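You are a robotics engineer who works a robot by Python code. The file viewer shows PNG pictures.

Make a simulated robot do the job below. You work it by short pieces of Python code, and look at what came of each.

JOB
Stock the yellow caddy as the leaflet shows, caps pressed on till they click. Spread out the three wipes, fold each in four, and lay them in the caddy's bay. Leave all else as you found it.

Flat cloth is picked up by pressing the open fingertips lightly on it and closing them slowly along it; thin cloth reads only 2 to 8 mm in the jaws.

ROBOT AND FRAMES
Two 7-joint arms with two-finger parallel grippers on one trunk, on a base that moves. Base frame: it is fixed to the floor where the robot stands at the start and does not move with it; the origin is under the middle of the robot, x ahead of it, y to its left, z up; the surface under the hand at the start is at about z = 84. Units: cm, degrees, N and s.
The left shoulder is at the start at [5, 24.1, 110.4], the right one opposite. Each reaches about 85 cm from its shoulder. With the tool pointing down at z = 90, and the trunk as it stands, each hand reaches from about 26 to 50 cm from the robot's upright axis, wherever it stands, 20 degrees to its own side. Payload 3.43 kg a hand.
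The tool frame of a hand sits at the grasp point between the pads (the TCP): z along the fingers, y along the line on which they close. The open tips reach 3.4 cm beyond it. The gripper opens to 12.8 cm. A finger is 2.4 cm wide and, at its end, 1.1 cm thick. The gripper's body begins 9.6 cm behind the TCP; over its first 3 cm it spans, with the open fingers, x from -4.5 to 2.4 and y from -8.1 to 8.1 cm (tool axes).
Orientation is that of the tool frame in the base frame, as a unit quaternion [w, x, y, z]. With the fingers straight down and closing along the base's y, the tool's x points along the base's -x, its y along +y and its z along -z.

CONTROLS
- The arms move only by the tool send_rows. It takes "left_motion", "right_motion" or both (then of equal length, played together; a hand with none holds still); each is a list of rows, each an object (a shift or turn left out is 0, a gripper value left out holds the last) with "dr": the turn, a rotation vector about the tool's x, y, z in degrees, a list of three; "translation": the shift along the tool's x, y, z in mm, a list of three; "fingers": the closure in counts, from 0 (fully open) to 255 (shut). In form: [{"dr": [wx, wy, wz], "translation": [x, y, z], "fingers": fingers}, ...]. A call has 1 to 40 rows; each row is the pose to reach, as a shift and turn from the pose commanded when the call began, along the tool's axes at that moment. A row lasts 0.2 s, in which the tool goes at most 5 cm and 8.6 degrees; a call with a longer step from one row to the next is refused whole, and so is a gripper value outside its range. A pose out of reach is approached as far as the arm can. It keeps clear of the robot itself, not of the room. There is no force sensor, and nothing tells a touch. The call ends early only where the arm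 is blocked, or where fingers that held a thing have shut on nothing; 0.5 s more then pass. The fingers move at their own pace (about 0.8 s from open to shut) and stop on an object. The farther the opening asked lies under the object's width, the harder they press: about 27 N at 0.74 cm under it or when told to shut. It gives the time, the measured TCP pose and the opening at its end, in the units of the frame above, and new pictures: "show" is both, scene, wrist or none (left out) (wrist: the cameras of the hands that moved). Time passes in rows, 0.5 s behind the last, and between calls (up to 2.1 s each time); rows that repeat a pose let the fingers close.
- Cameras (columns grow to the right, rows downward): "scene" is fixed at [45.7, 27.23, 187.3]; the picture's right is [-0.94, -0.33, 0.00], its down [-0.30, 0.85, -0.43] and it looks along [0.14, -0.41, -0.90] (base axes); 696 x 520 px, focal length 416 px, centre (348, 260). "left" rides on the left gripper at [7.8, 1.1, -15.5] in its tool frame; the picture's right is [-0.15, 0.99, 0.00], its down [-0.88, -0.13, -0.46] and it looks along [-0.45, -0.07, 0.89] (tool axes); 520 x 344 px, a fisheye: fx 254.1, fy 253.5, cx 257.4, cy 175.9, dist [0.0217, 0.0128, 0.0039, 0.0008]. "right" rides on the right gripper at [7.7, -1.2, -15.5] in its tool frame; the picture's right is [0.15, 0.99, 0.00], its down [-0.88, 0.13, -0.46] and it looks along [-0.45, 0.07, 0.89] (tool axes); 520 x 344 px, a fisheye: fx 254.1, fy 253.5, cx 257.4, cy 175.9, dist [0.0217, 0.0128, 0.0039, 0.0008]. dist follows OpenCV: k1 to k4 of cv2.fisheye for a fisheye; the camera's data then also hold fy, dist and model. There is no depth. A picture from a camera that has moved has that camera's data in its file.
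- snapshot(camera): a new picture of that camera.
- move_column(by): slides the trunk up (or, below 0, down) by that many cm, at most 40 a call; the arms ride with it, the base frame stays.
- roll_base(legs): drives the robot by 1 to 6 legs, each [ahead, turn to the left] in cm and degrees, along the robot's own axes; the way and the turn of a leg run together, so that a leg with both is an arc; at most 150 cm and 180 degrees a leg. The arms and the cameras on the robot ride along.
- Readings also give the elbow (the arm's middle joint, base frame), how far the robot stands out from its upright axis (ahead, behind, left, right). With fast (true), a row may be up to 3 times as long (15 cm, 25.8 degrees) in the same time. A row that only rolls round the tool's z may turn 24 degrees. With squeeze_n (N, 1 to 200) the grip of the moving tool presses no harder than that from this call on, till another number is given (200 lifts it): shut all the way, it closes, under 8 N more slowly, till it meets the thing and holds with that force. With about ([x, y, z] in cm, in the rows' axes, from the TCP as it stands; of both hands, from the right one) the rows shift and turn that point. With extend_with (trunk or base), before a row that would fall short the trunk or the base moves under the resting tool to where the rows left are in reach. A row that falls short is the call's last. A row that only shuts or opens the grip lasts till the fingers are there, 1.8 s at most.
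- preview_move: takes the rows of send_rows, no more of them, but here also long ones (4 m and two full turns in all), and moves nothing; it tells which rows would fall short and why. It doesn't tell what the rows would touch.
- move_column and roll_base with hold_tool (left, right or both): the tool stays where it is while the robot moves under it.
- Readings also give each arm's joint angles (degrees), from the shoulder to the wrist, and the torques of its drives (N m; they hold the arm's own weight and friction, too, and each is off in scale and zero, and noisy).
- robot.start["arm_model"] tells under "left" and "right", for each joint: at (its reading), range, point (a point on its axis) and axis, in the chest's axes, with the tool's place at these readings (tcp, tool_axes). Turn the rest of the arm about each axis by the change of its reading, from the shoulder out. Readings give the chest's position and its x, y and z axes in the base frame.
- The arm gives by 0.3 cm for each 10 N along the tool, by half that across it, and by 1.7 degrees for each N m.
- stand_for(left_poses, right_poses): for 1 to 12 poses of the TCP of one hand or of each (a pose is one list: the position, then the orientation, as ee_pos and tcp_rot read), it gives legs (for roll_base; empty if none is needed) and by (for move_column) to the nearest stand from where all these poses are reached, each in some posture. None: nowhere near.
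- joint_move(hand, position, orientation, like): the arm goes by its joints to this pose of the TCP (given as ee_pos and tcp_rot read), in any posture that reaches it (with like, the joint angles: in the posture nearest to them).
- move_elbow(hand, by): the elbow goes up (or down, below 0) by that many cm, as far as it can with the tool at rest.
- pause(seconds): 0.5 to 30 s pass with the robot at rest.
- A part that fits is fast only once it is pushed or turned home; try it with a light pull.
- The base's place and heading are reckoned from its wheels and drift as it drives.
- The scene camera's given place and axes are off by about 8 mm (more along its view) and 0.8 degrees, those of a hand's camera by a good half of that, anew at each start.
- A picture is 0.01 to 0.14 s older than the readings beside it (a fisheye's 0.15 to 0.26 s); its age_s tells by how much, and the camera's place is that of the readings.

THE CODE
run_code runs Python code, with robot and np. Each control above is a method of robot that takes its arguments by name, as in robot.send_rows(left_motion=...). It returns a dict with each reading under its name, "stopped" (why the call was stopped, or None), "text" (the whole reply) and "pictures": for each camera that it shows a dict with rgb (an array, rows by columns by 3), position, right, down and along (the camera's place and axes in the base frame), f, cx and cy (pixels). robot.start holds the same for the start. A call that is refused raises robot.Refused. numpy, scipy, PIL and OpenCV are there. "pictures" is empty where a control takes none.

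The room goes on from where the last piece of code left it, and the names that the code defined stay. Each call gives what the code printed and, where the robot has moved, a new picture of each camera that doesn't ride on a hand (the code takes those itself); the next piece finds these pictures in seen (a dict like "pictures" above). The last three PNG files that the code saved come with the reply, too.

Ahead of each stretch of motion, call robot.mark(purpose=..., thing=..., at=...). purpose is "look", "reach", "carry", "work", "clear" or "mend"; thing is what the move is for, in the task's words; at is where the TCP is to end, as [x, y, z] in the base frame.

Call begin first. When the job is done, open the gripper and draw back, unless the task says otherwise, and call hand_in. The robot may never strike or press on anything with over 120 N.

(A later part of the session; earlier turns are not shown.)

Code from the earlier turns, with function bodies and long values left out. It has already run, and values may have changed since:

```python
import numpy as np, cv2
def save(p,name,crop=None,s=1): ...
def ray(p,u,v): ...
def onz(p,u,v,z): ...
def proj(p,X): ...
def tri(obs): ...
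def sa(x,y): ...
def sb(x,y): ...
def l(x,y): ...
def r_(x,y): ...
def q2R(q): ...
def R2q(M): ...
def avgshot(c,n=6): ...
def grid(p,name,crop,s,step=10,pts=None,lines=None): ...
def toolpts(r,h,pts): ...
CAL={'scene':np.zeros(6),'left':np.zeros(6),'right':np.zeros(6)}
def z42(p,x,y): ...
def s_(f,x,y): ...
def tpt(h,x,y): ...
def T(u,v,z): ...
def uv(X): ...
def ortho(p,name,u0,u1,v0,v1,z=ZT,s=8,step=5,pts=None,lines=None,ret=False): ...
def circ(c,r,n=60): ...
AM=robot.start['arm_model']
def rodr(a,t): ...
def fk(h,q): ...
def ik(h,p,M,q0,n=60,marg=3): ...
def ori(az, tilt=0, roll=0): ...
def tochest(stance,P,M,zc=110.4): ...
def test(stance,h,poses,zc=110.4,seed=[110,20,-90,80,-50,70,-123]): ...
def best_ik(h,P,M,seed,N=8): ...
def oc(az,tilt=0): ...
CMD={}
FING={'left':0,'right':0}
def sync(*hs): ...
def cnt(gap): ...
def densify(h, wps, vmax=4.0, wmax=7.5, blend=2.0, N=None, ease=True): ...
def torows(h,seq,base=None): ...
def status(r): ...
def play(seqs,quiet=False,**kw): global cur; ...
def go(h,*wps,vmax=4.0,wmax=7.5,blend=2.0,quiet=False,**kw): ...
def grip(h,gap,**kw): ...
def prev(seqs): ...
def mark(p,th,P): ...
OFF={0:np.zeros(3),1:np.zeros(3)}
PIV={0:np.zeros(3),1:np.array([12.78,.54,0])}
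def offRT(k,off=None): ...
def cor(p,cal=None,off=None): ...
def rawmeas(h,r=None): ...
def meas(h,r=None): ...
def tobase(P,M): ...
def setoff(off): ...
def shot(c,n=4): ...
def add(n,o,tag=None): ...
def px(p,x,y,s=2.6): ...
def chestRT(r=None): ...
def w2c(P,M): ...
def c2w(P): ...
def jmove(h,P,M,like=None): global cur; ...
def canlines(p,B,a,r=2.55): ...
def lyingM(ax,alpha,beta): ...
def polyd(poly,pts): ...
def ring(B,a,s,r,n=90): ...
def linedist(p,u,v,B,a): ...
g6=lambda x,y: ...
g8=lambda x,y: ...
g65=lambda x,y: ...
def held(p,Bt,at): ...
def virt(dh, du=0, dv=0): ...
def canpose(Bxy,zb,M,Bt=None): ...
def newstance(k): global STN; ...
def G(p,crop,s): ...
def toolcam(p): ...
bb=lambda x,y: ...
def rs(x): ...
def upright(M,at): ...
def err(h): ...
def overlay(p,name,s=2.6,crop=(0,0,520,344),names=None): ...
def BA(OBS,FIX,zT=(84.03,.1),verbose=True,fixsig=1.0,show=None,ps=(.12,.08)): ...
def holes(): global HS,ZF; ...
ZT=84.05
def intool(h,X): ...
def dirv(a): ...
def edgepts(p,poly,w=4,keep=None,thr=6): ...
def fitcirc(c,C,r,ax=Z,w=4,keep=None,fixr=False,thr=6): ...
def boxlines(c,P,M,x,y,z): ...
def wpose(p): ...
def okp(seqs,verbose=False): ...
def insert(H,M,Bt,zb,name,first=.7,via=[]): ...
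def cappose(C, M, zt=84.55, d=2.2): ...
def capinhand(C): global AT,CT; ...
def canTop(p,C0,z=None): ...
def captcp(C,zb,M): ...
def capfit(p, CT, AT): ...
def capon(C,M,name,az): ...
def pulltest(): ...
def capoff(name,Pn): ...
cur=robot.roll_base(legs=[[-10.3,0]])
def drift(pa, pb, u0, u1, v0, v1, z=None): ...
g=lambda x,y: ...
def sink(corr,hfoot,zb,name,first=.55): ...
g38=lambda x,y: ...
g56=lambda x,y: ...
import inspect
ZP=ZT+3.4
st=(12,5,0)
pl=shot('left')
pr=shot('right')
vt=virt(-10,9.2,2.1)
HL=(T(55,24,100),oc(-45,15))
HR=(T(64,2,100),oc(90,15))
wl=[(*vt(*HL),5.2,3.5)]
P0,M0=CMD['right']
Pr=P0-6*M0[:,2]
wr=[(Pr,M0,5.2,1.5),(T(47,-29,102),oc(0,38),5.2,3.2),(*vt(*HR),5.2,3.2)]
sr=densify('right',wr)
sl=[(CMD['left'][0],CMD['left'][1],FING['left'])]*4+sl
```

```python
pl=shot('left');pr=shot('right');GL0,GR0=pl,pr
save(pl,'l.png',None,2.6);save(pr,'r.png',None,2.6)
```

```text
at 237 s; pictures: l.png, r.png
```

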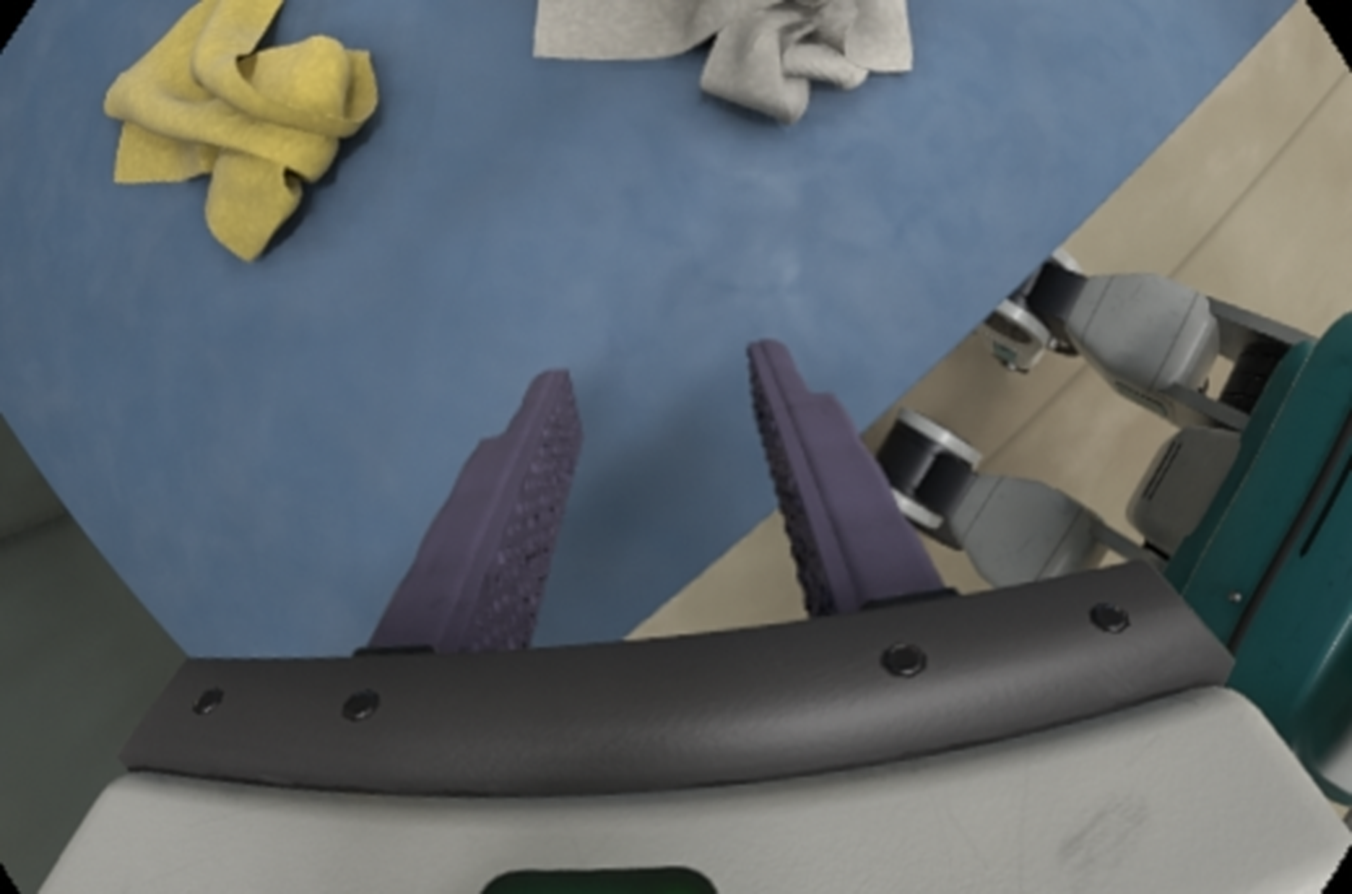

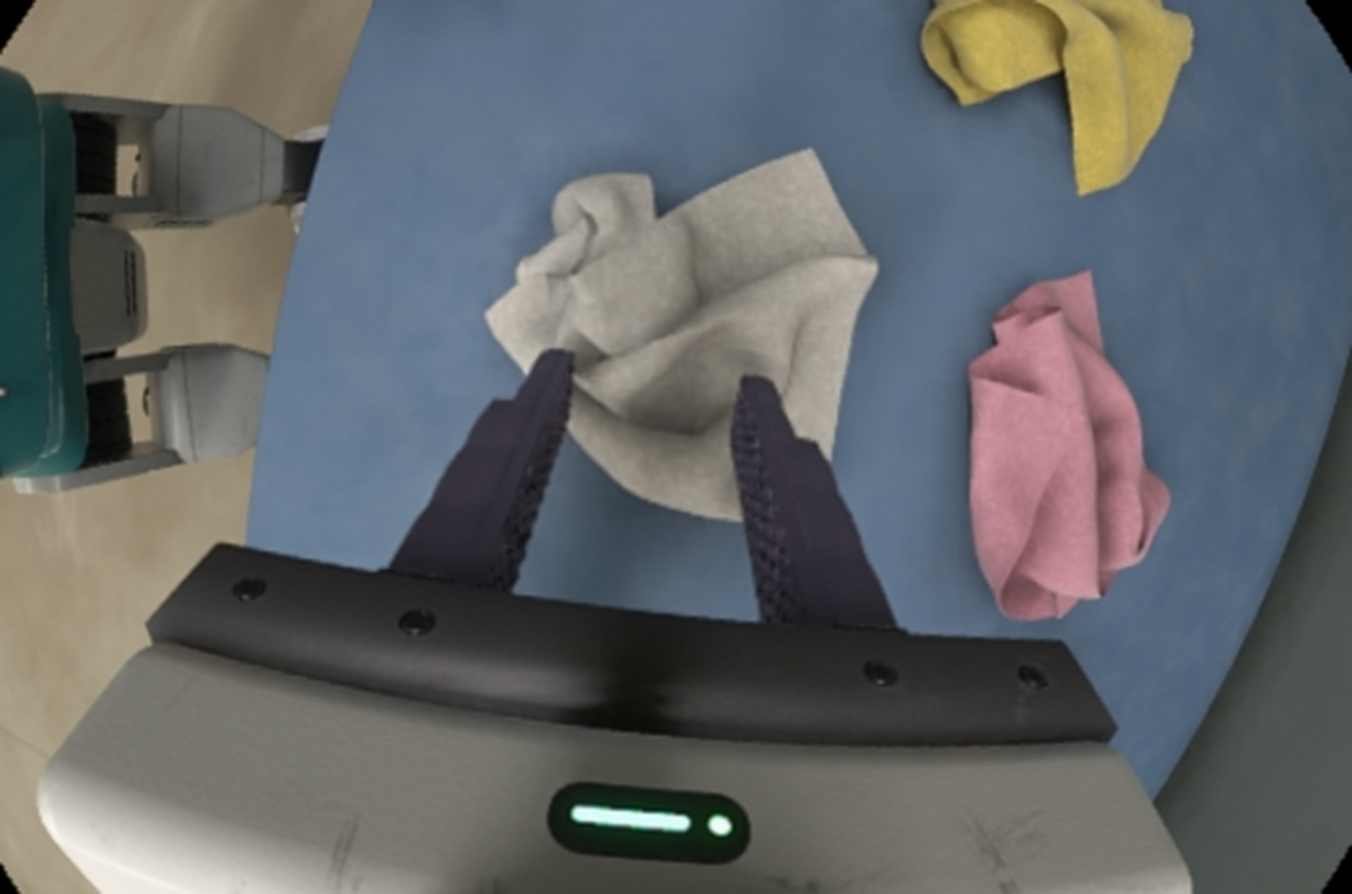

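```python
mark('reach','grey wipe',HR[0])
cur=robot.roll_base(legs=[[9.3,-10]]);newstance(5);status(cur)
print(cur['robot x, y, heading'],uv(chestRT()[1]),cur['stopped'])
pl=shot('left');pr=shot('right');GL1,GR1=pl,pr
save(pl,'l.png',None,2.6);save(pr,'r.png',None,2.6)
```

```text
t 238.6 stopped None
  left [54.74 23.83 99.93] err [0. 0. 0.] 0.0deg gap 5.21 [ 136.   38. -124.  107.  -58.   63.    3.]
  right [63.66  1.77 99.89] err [0. 0. 0.] 0.0deg gap 5.18 [ 91.  28. -68.  83. -85.  98. -26.]
[11.62, -0.28, -14.0] [ 11.26   4.25 110.29] None
at 239 s; pictures: scene, l.png, r.png
```

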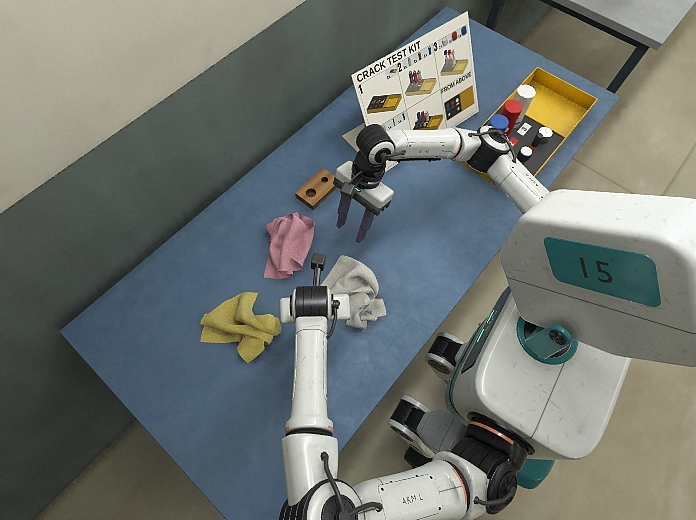

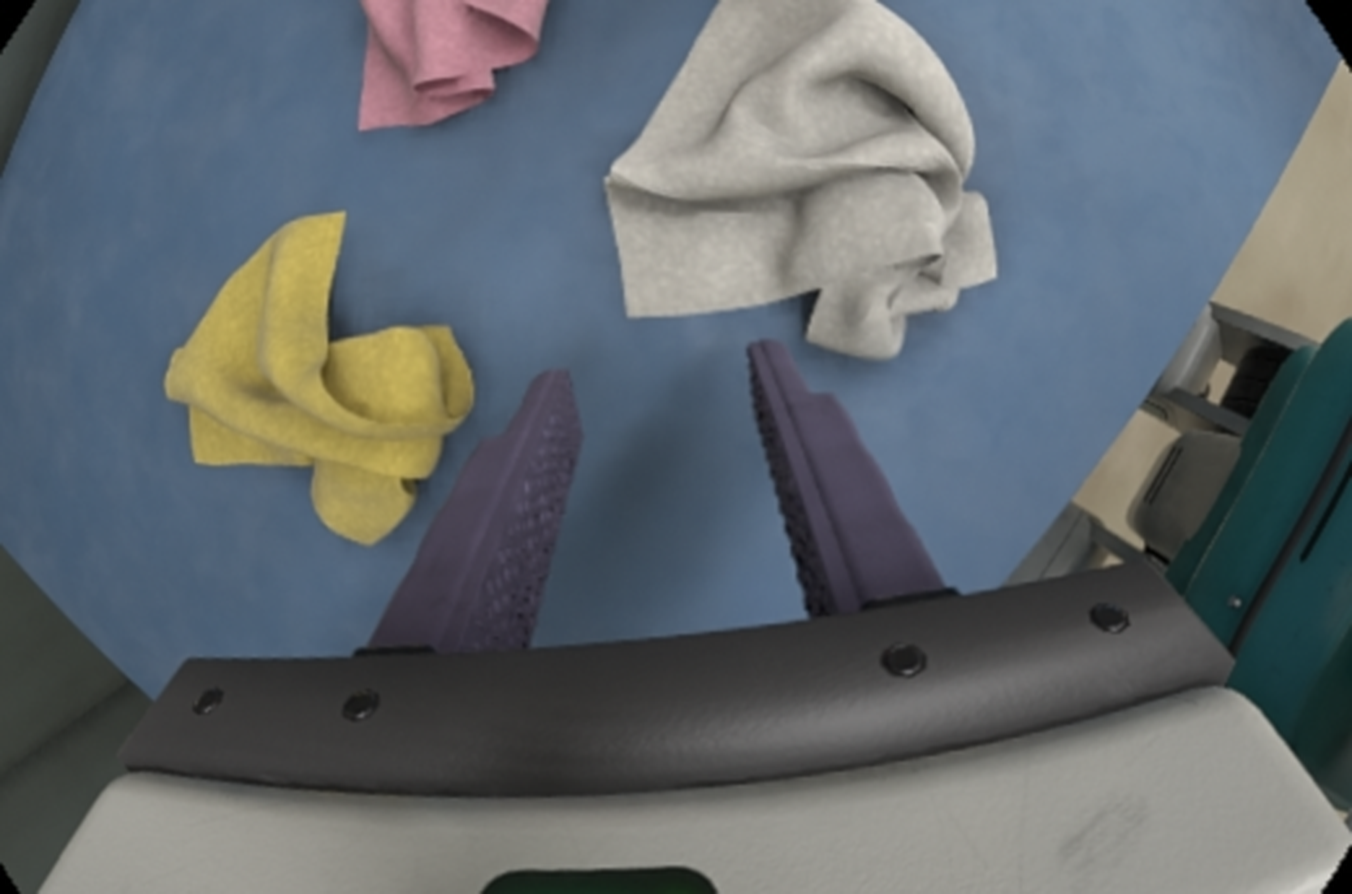

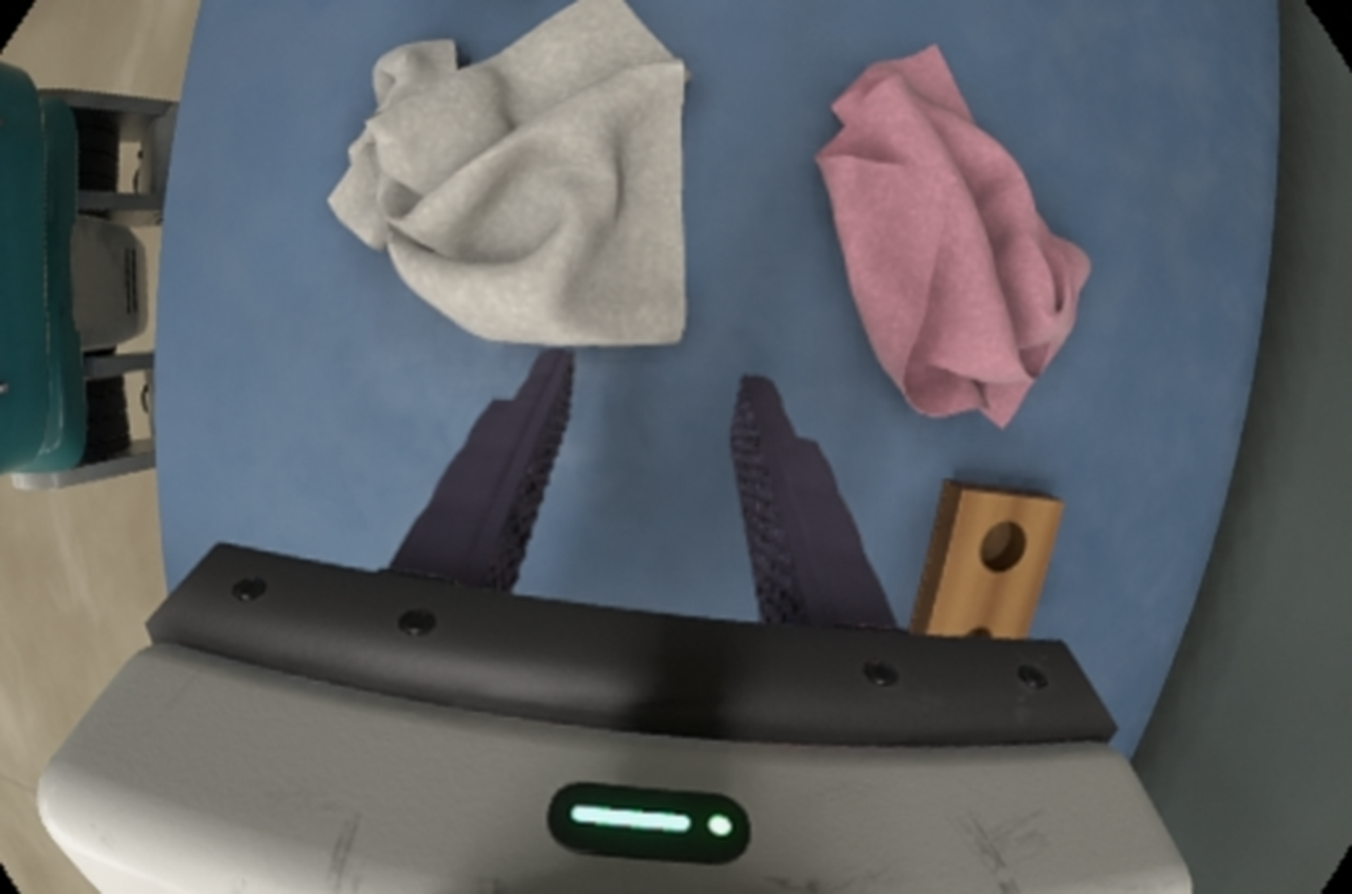

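```python
A_=ortho(cor(GL1),'a.png',42,70,-2,28,z=ZT+0.2,s=30,step=5)
B_=ortho(cor(GR1),'b.png',42,70,-2,28,z=ZT+0.2,s=30,step=5)
save(GR1,'c.png',(115,0,285,150),7)
```

```text
at 239 s; pictures: a.png, b.png, c.png
```

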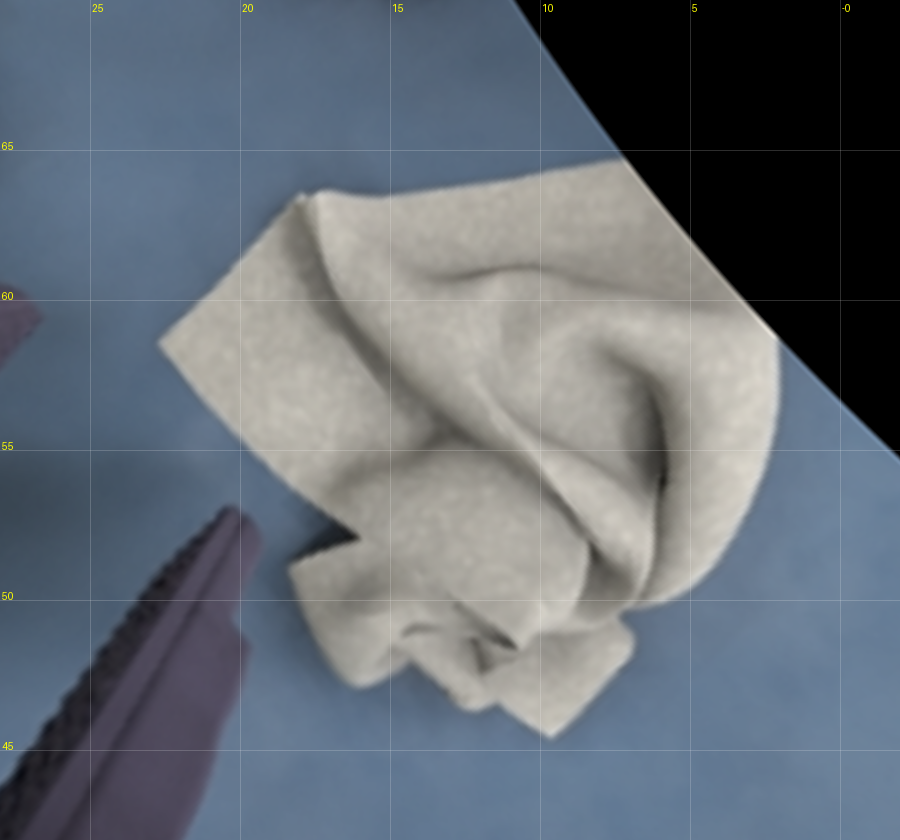

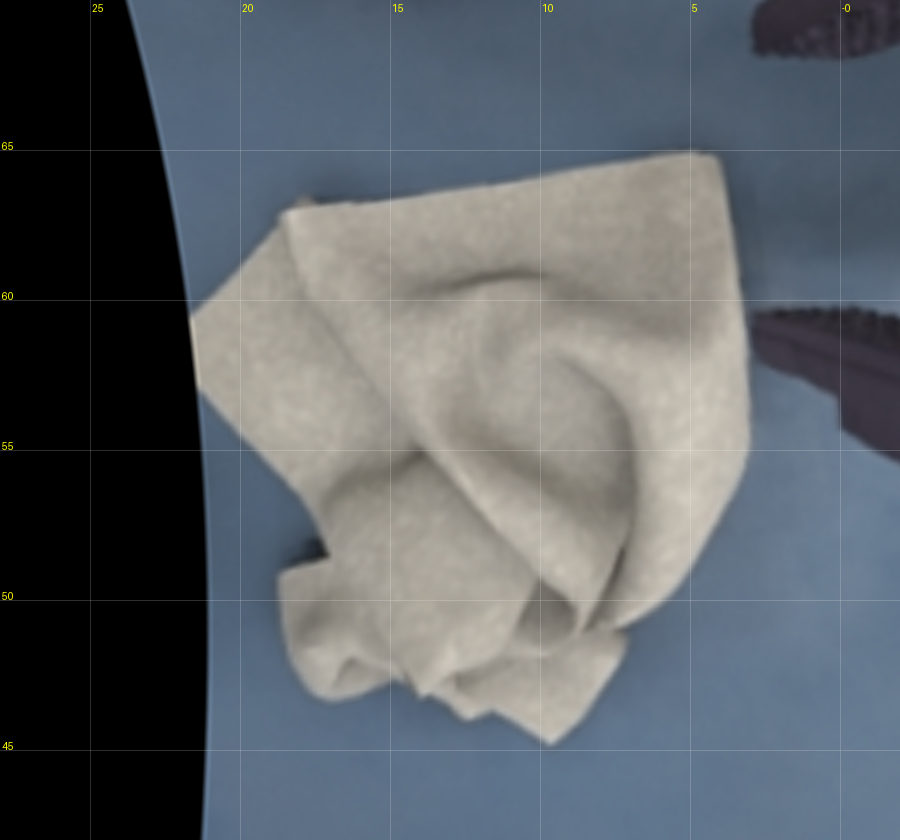

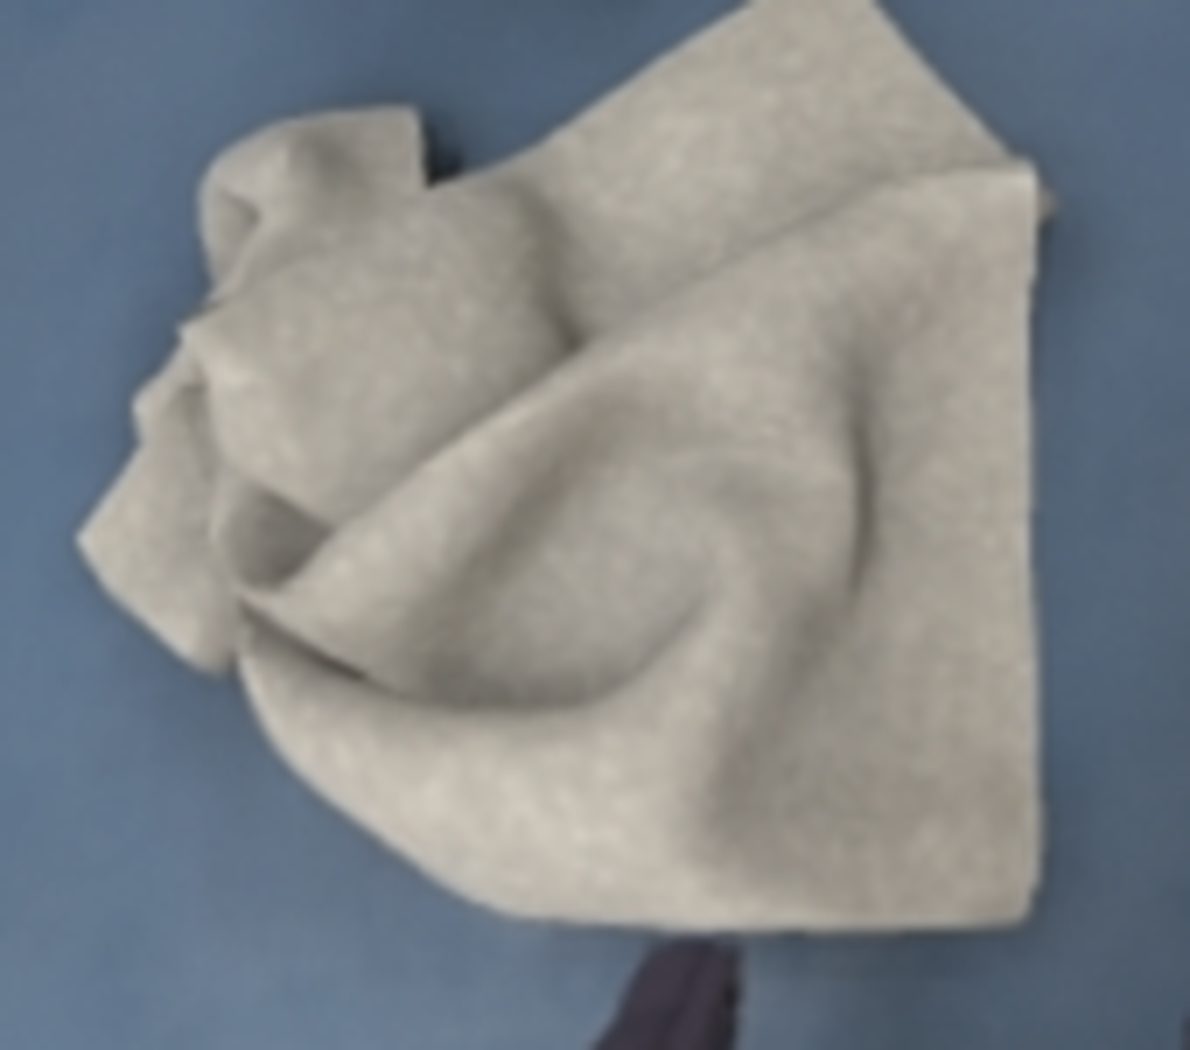

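```python
def tipP(u,v,M,dz=0.):
    # TCP pose for which the middle of the fingertips is over (u,v) and their lowest edge dz above the table
    low=3.4*-M[2,2]+1.2*abs(M[2,0])
    P=T(u,v,0)-3.4*M[:,2];P[2]=ZT+dz+low;return P
def d2(az): return np.array([np.cos(np.radians(az)),np.sin(np.radians(az))])
A=np.array([58.5,22.7]);g=A+1.5*d2(-45)+1.3*d2(-135)
ML=oc(-45,2)
mark('reach','grey wipe',tipP(*g,ML))
w=[(tipP(*g,ML,3),ML,4.0,2.5),(tipP(*g,ML,0.6),ML,4.0,1.0)]
assert okp({'left':densify('left',w)})
go('left',*w,squeeze_n=200)
pl=shot('left');save(pl,'l.png',None,2.6)
ortho(cor(pl),'a.png',52,66,14,28,z=ZT+0.1,s=50,step=1,pts=[g])
```

```text
t 240.9 stopped None
  left [58.58 20.79 88.15] err [ 0.02 -0.01  0.06] 0.3deg gap 4.09 [ 118.   19. -127.   91.  -61.   63.    4.]
  right [63.69  1.73 99.93] err [ 0.03 -0.04  0.04] 0.2deg gap 5.18 [ 91.  28. -68.  83. -85.  99. -26.]
at 241 s; pictures: scene, l.png, a.png
```

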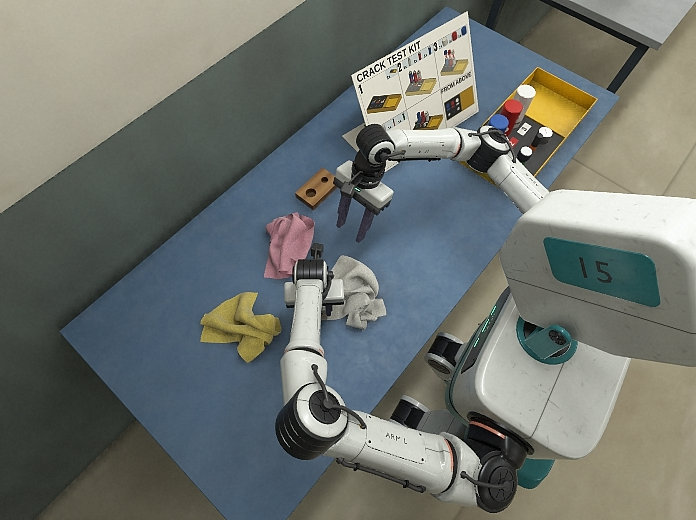

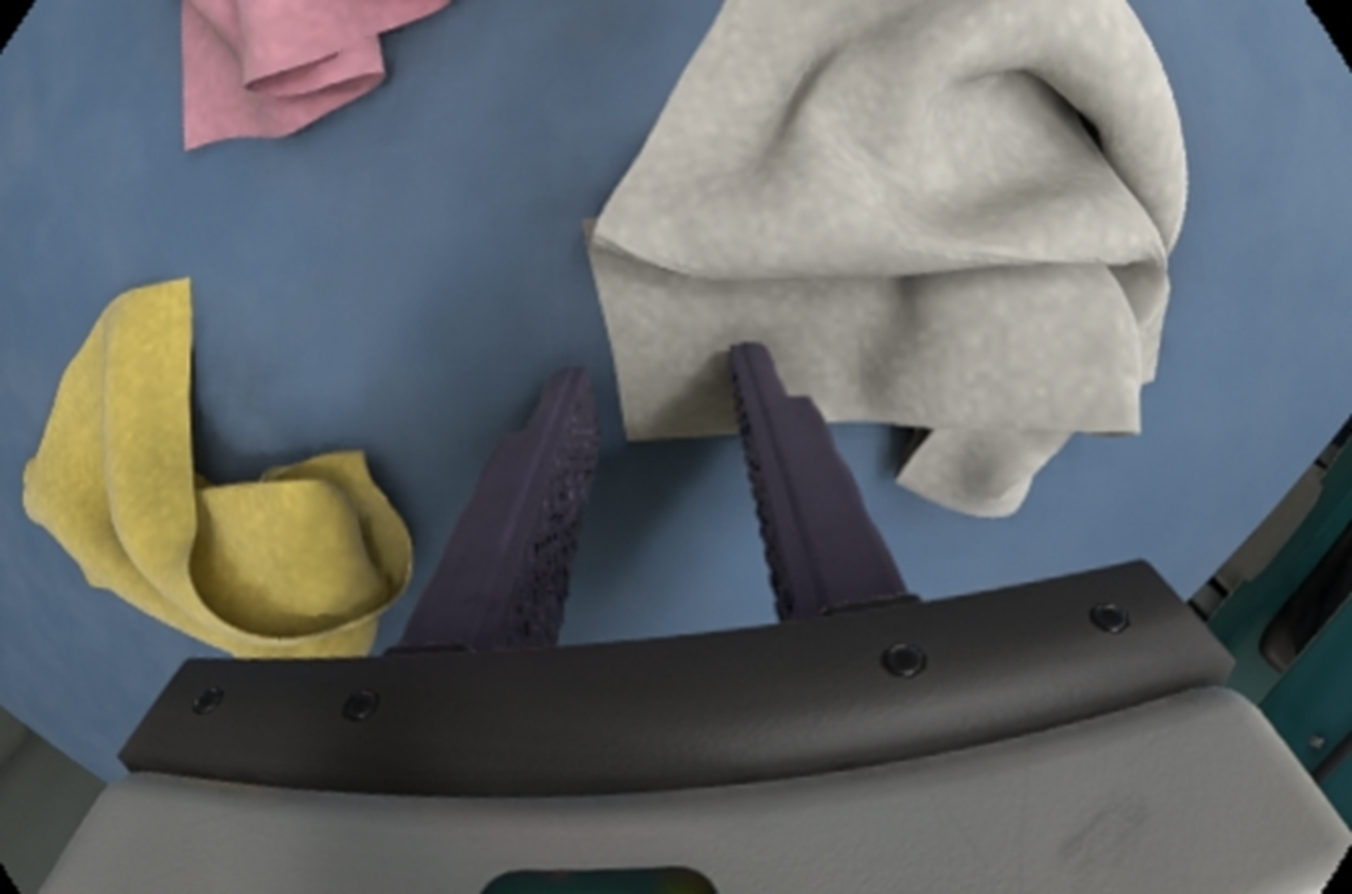

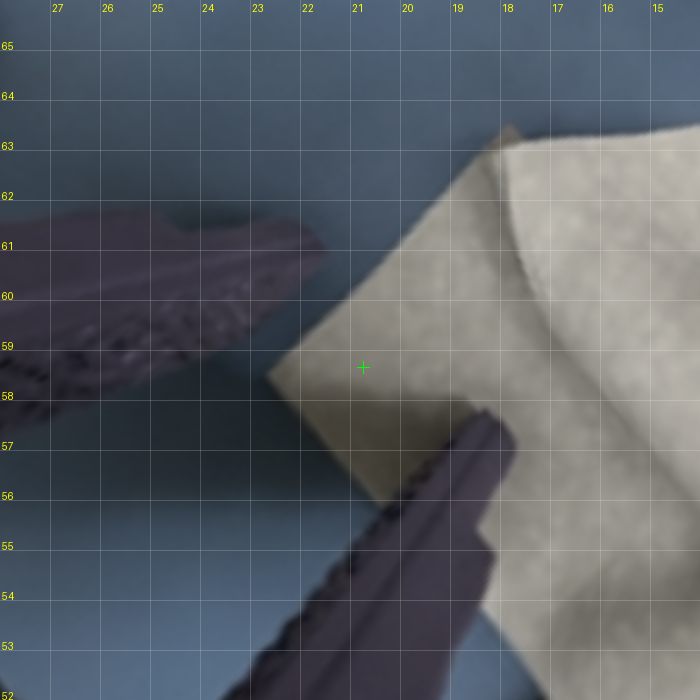

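```python
e0=err('left')[2]
go('left',(tipP(*g,ML,-0.15),ML,4.0,0.5),blend=1)
print(e0,err('left')[2])
def pinch(hs,g0=None,step=0.65,**kw):
    hs=[hs] if isinstance(hs,str) else hs
    seqs={}
    for h in hs:
        a=cur[h+'_finger_gap'];n=max(2,int(round((a-0.9)/step)))
        seqs[h]=[(CMD[h][0],CMD[h][1],cnt(x)) for x in np.linspace(a,0.9,n+1)[1:]]+[(CMD[h][0],CMD[h][1],255)]
    return play(seqs,**kw)
```

```text
t 241.7 stopped None
  left [58.59 20.79 87.54] err [ 0.03 -0.02  0.2 ] 0.3deg gap 4.09 [ 118.   19. -127.   91.  -62.   63.    4.]
  right [63.67  1.75 99.95] err [ 0.01 -0.02  0.06] 0.0deg gap 5.18 [ 91.  28. -68.  83. -85.  99. -26.]
0.06019179209208403 0.2001917920920846
at 242 s; pictures: scene
```

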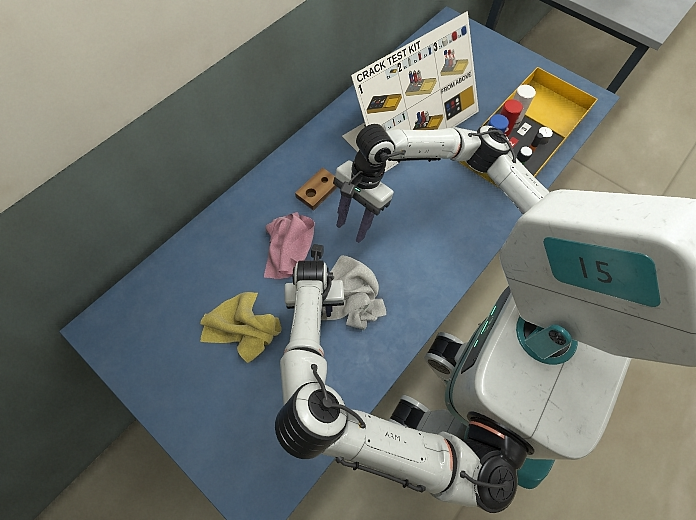

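```python
pinch('left')
pl=shot('left');save(pl,'l.png',None,2.6)
```

```text
t 249.1 stopped None
  left [58.63 20.75 87.56] err [ 0.07 -0.06  0.22] 0.1deg gap 0.22 [ 118.   19. -127.   91.  -62.   63.    4.]
  right [63.66  1.75 99.95] err [-0.   -0.02  0.06] 0.0deg gap 5.18 [ 91.  28. -68.  83. -85.  99. -26.]
at 249 s; pictures: scene, l.png
```

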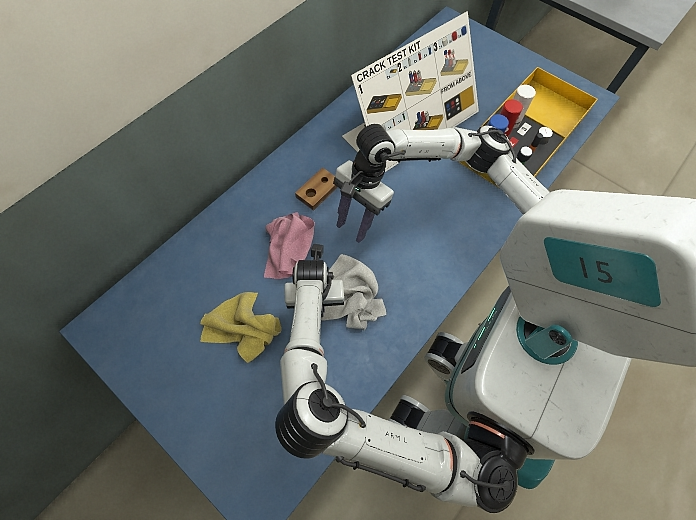

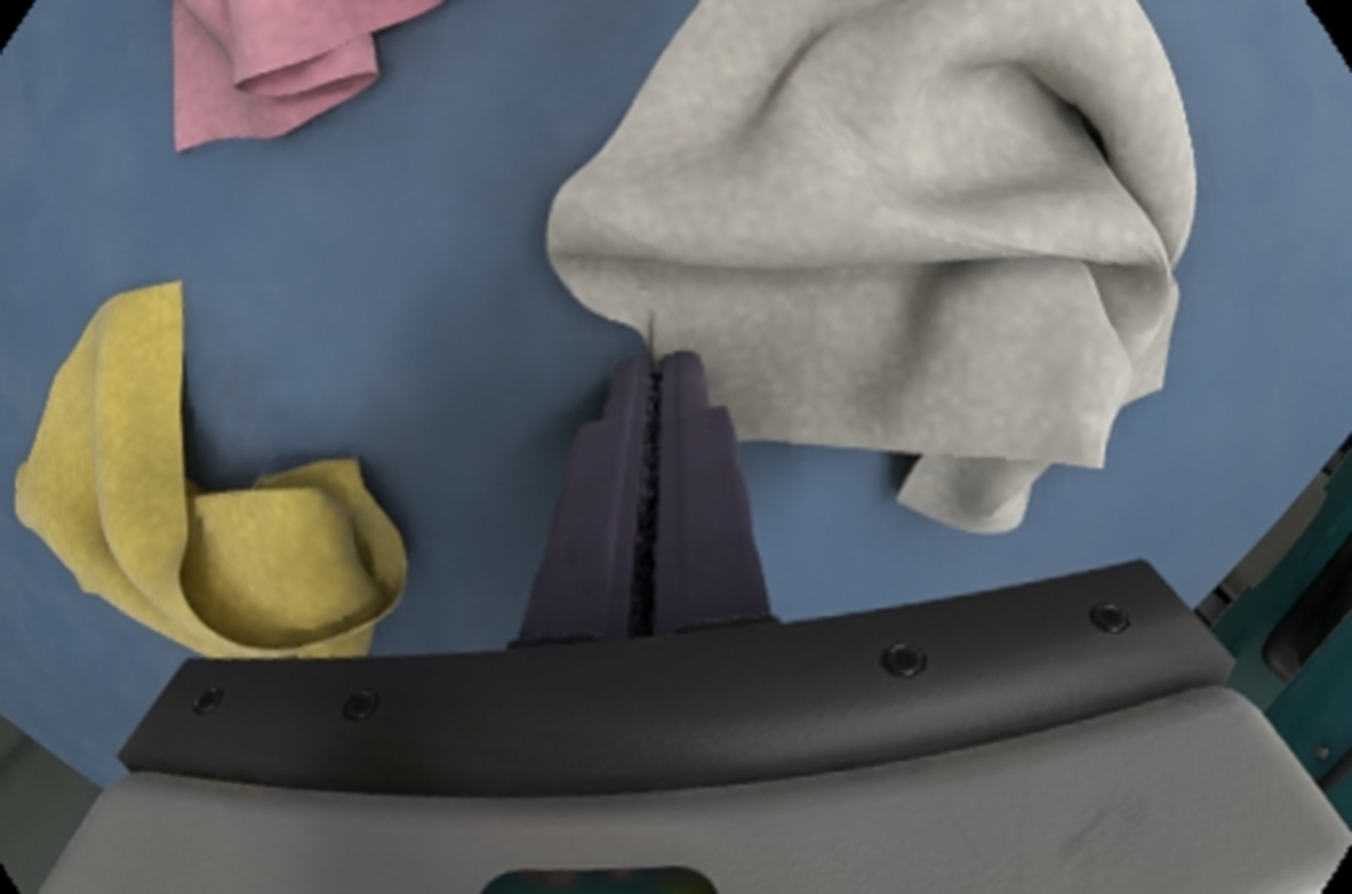

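```python
ML2=oc(-55,15);MR=oc(97,4)
Bc=np.array([64.9,4.1]);gB=Bc+1.6*d2(97)+1.3*d2(187)
wl=[(tipP(58.5,21.5,ML,1.5),ML,None,1.0),(tipP(58.5,24.5,ML2,3.5),ML2,None,1.5)]
wr=[(tipP(*gB,MR,4),MR,4.0,2.0),(tipP(*gB,MR,2.0),MR,4.0,1.0)]
sr=densify('right',wr);sl=densify('left',wl)
print(len(sl),len(sr));assert okp({'left':sl,'right':sr})
mark('reach','grey wipe',wr[-1][0])
play({'left':sl,'right':sr})
pl=shot('left');pr=shot('right');save(pl,'l.png',None,2.6);save(pr,'r.png',None,2.6)
ortho(cor(pr),'a.png',54,70,-2,16,z=ZT+0.1,s=45,step=1,pts=[gB])
```

```text
7 9
t 252.0 stopped None
  left [58.01 25.2  91.15] err [ 0.01 -0.02  0.01] 0.2deg gap 0.22 [ 121.   38. -125.  102.  -65.   57.  -11.]
  right [63.38  5.23 89.55] err [-0.06 -0.06  0.02] 0.1deg gap 4.17 [ 86.  18. -78.  79. -94.  96. -30.]
at 252 s; pictures: scene, l.png, r.png, a.png
```

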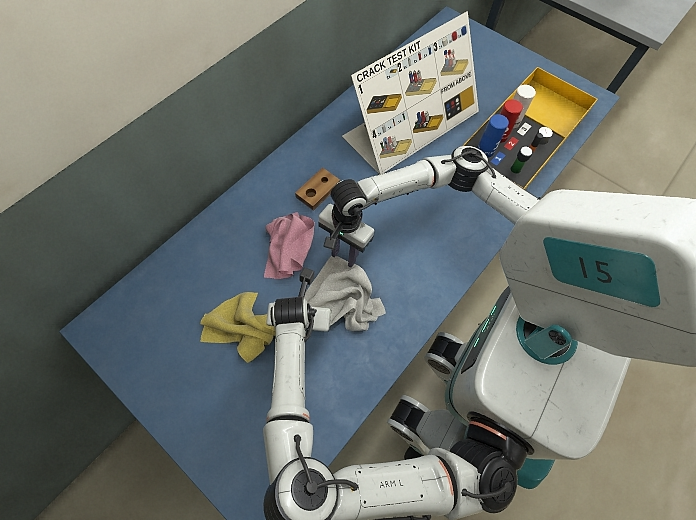

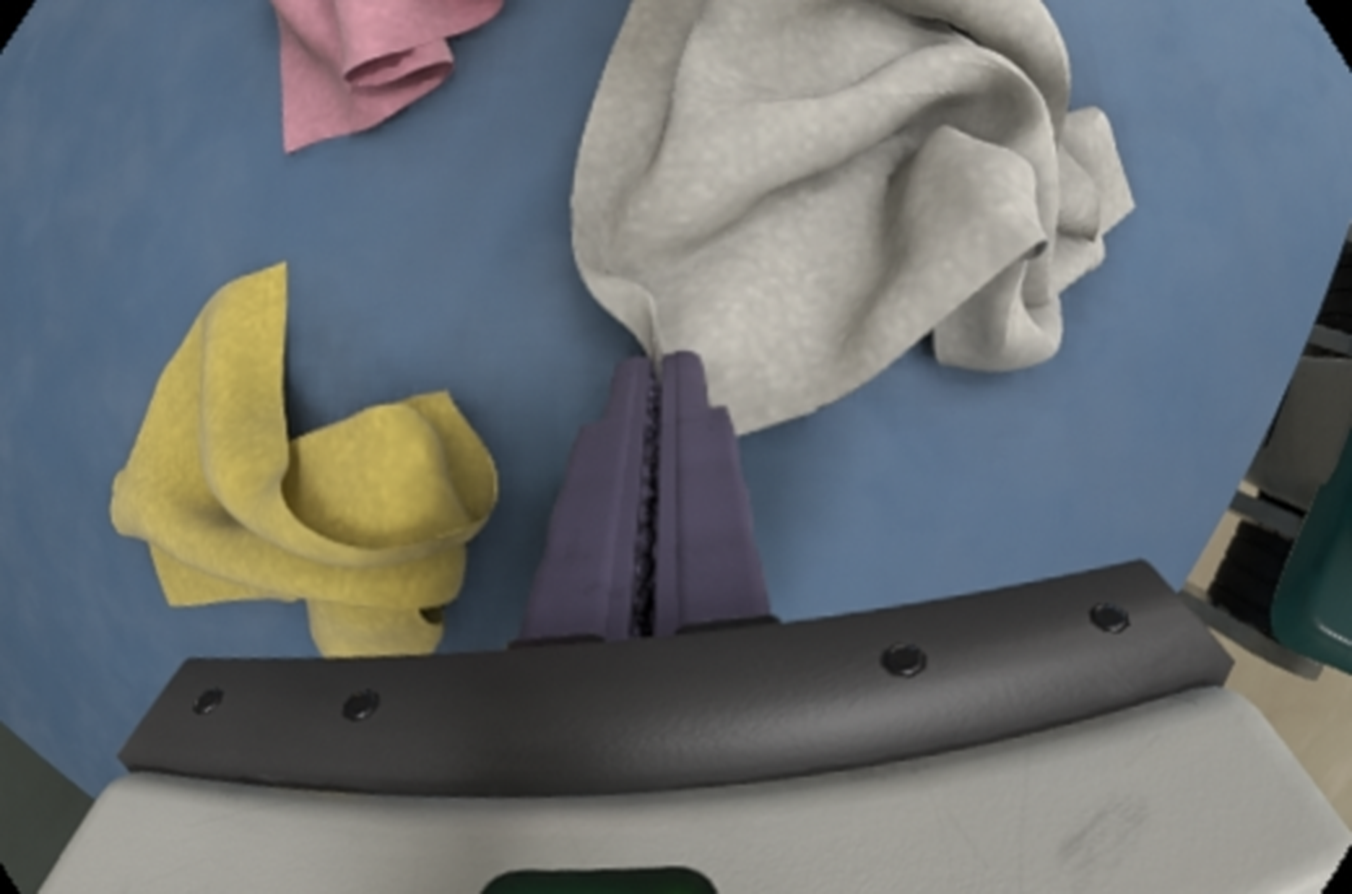

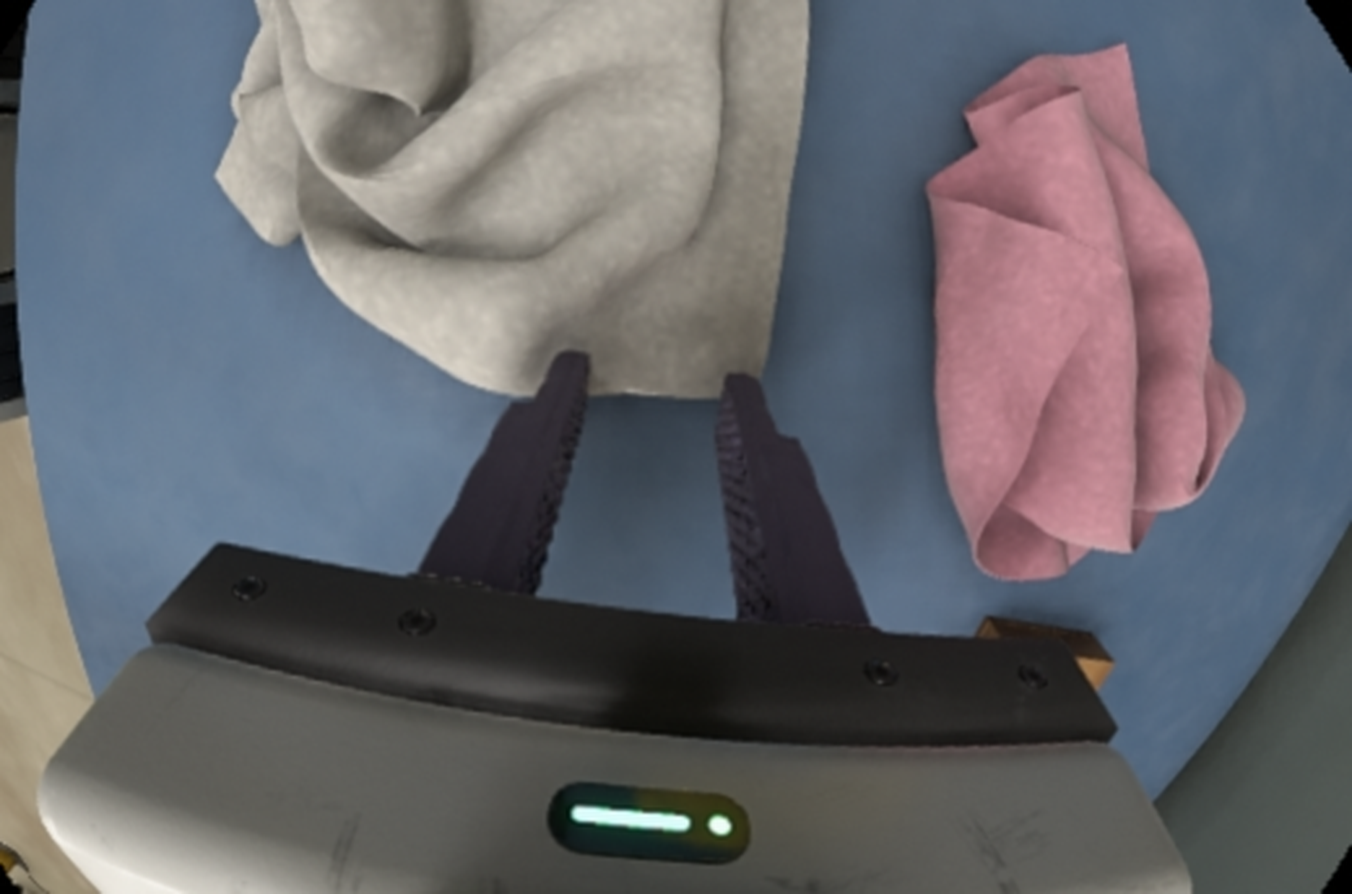

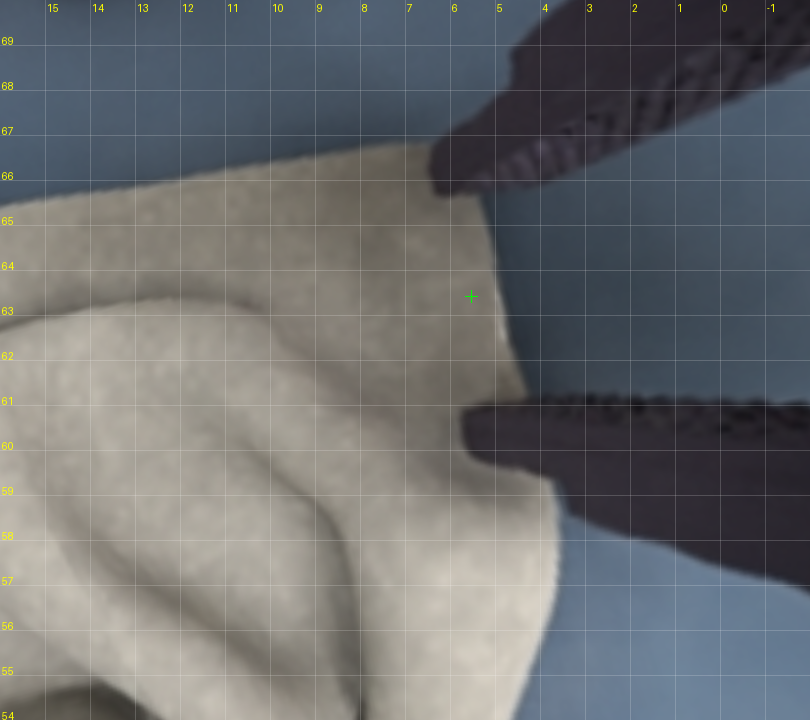

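```python
Bc=np.array([66.9,5.5]);gB=Bc+1.7*d2(98)+1.3*d2(188);MR=oc(98,3)
w=[(tipP(*gB,MR,1.3),MR,4.0,1.2),(tipP(*gB,MR,-0.15),MR,4.0,0.6)]
assert okp({'right':densify('right',w)})
mark('reach','grey wipe',w[-1][0])
go('right',*w,blend=1.2,squeeze_n=200)
pr=shot('right');save(pr,'r.png',None,2.6)
```

```text
t 253.6 stopped None
  left [57.99 25.2  91.15] err [-0.01 -0.02  0.01] 0.2deg gap 0.22 [ 121.   38. -125.  102.  -65.   57.  -11.]
  right [65.35  6.81 87.6 ] err [-0.05 -0.02  0.24] 0.3deg gap 3.89 [ 85.  13. -80.  70. -96.  94. -35.]
at 254 s; pictures: scene, r.png
```

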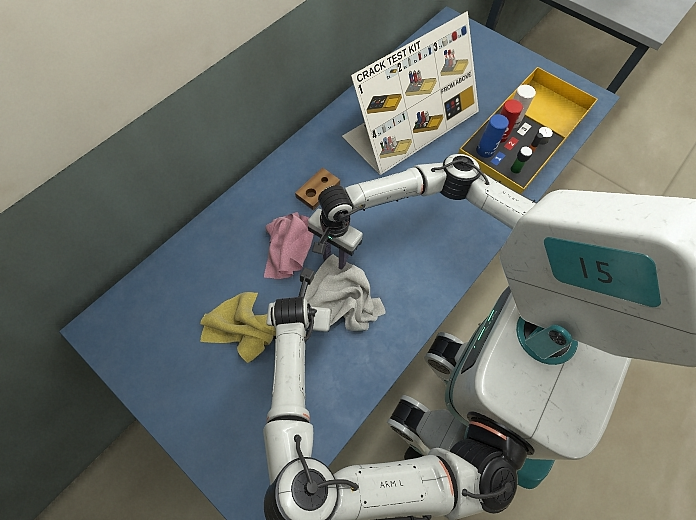

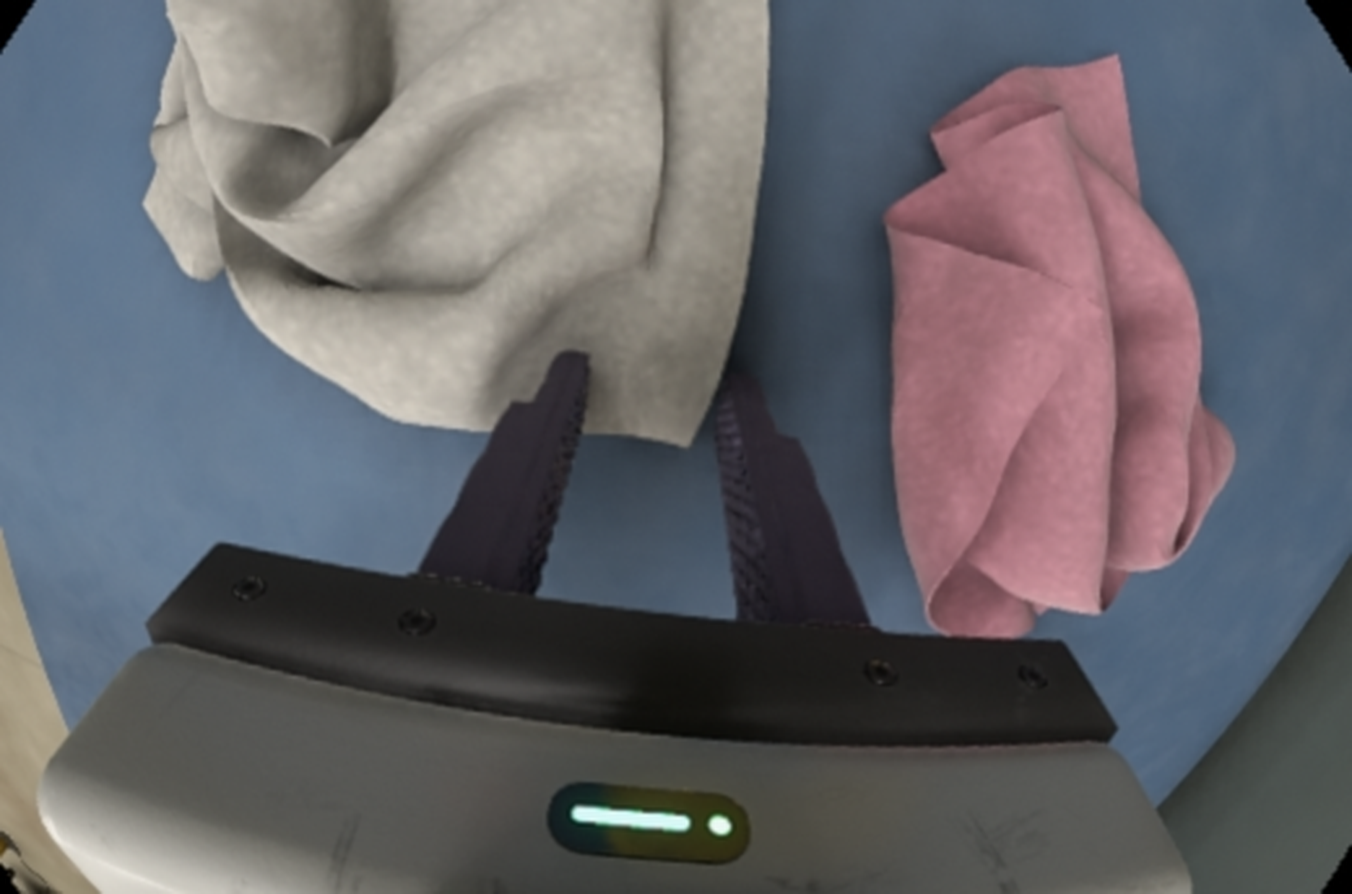

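```python
def pinch(hs,step=0.55,**kw):
    hs=[hs] if isinstance(hs,str) else hs
    seqs={};n=max(3,int(round((max(cur[h+'_finger_gap'] for h in hs)-0.9)/step)))
    for h in hs:
        a=cur[h+'_finger_gap'];P,M=CMD[h];gs=np.linspace(a,0.9,n+1)[1:]
        seqs[h]=[(P+M[:,0]*0.03*(i+1),M,cnt(x)) for i,x in enumerate(gs)]
        seqs[h]+=[(seqs[h][-1][0],M,255)]
    return play(seqs,**kw)
pinch('right')
pr=shot('right');save(pr,'r.png',None,2.6)
```

```text
t 256.4 stopped None
  left [57.99 25.2  91.16] err [-0.01 -0.02  0.02] 0.2deg gap 0.22 [ 121.   38. -125.  102.  -65.   57.  -11.]
  right [65.35  6.97 87.61] err [-0.03 -0.01  0.24] 0.3deg gap 0.22 [ 85.  13. -80.  70. -96.  94. -34.]
at 256 s; pictures: scene, r.png
```

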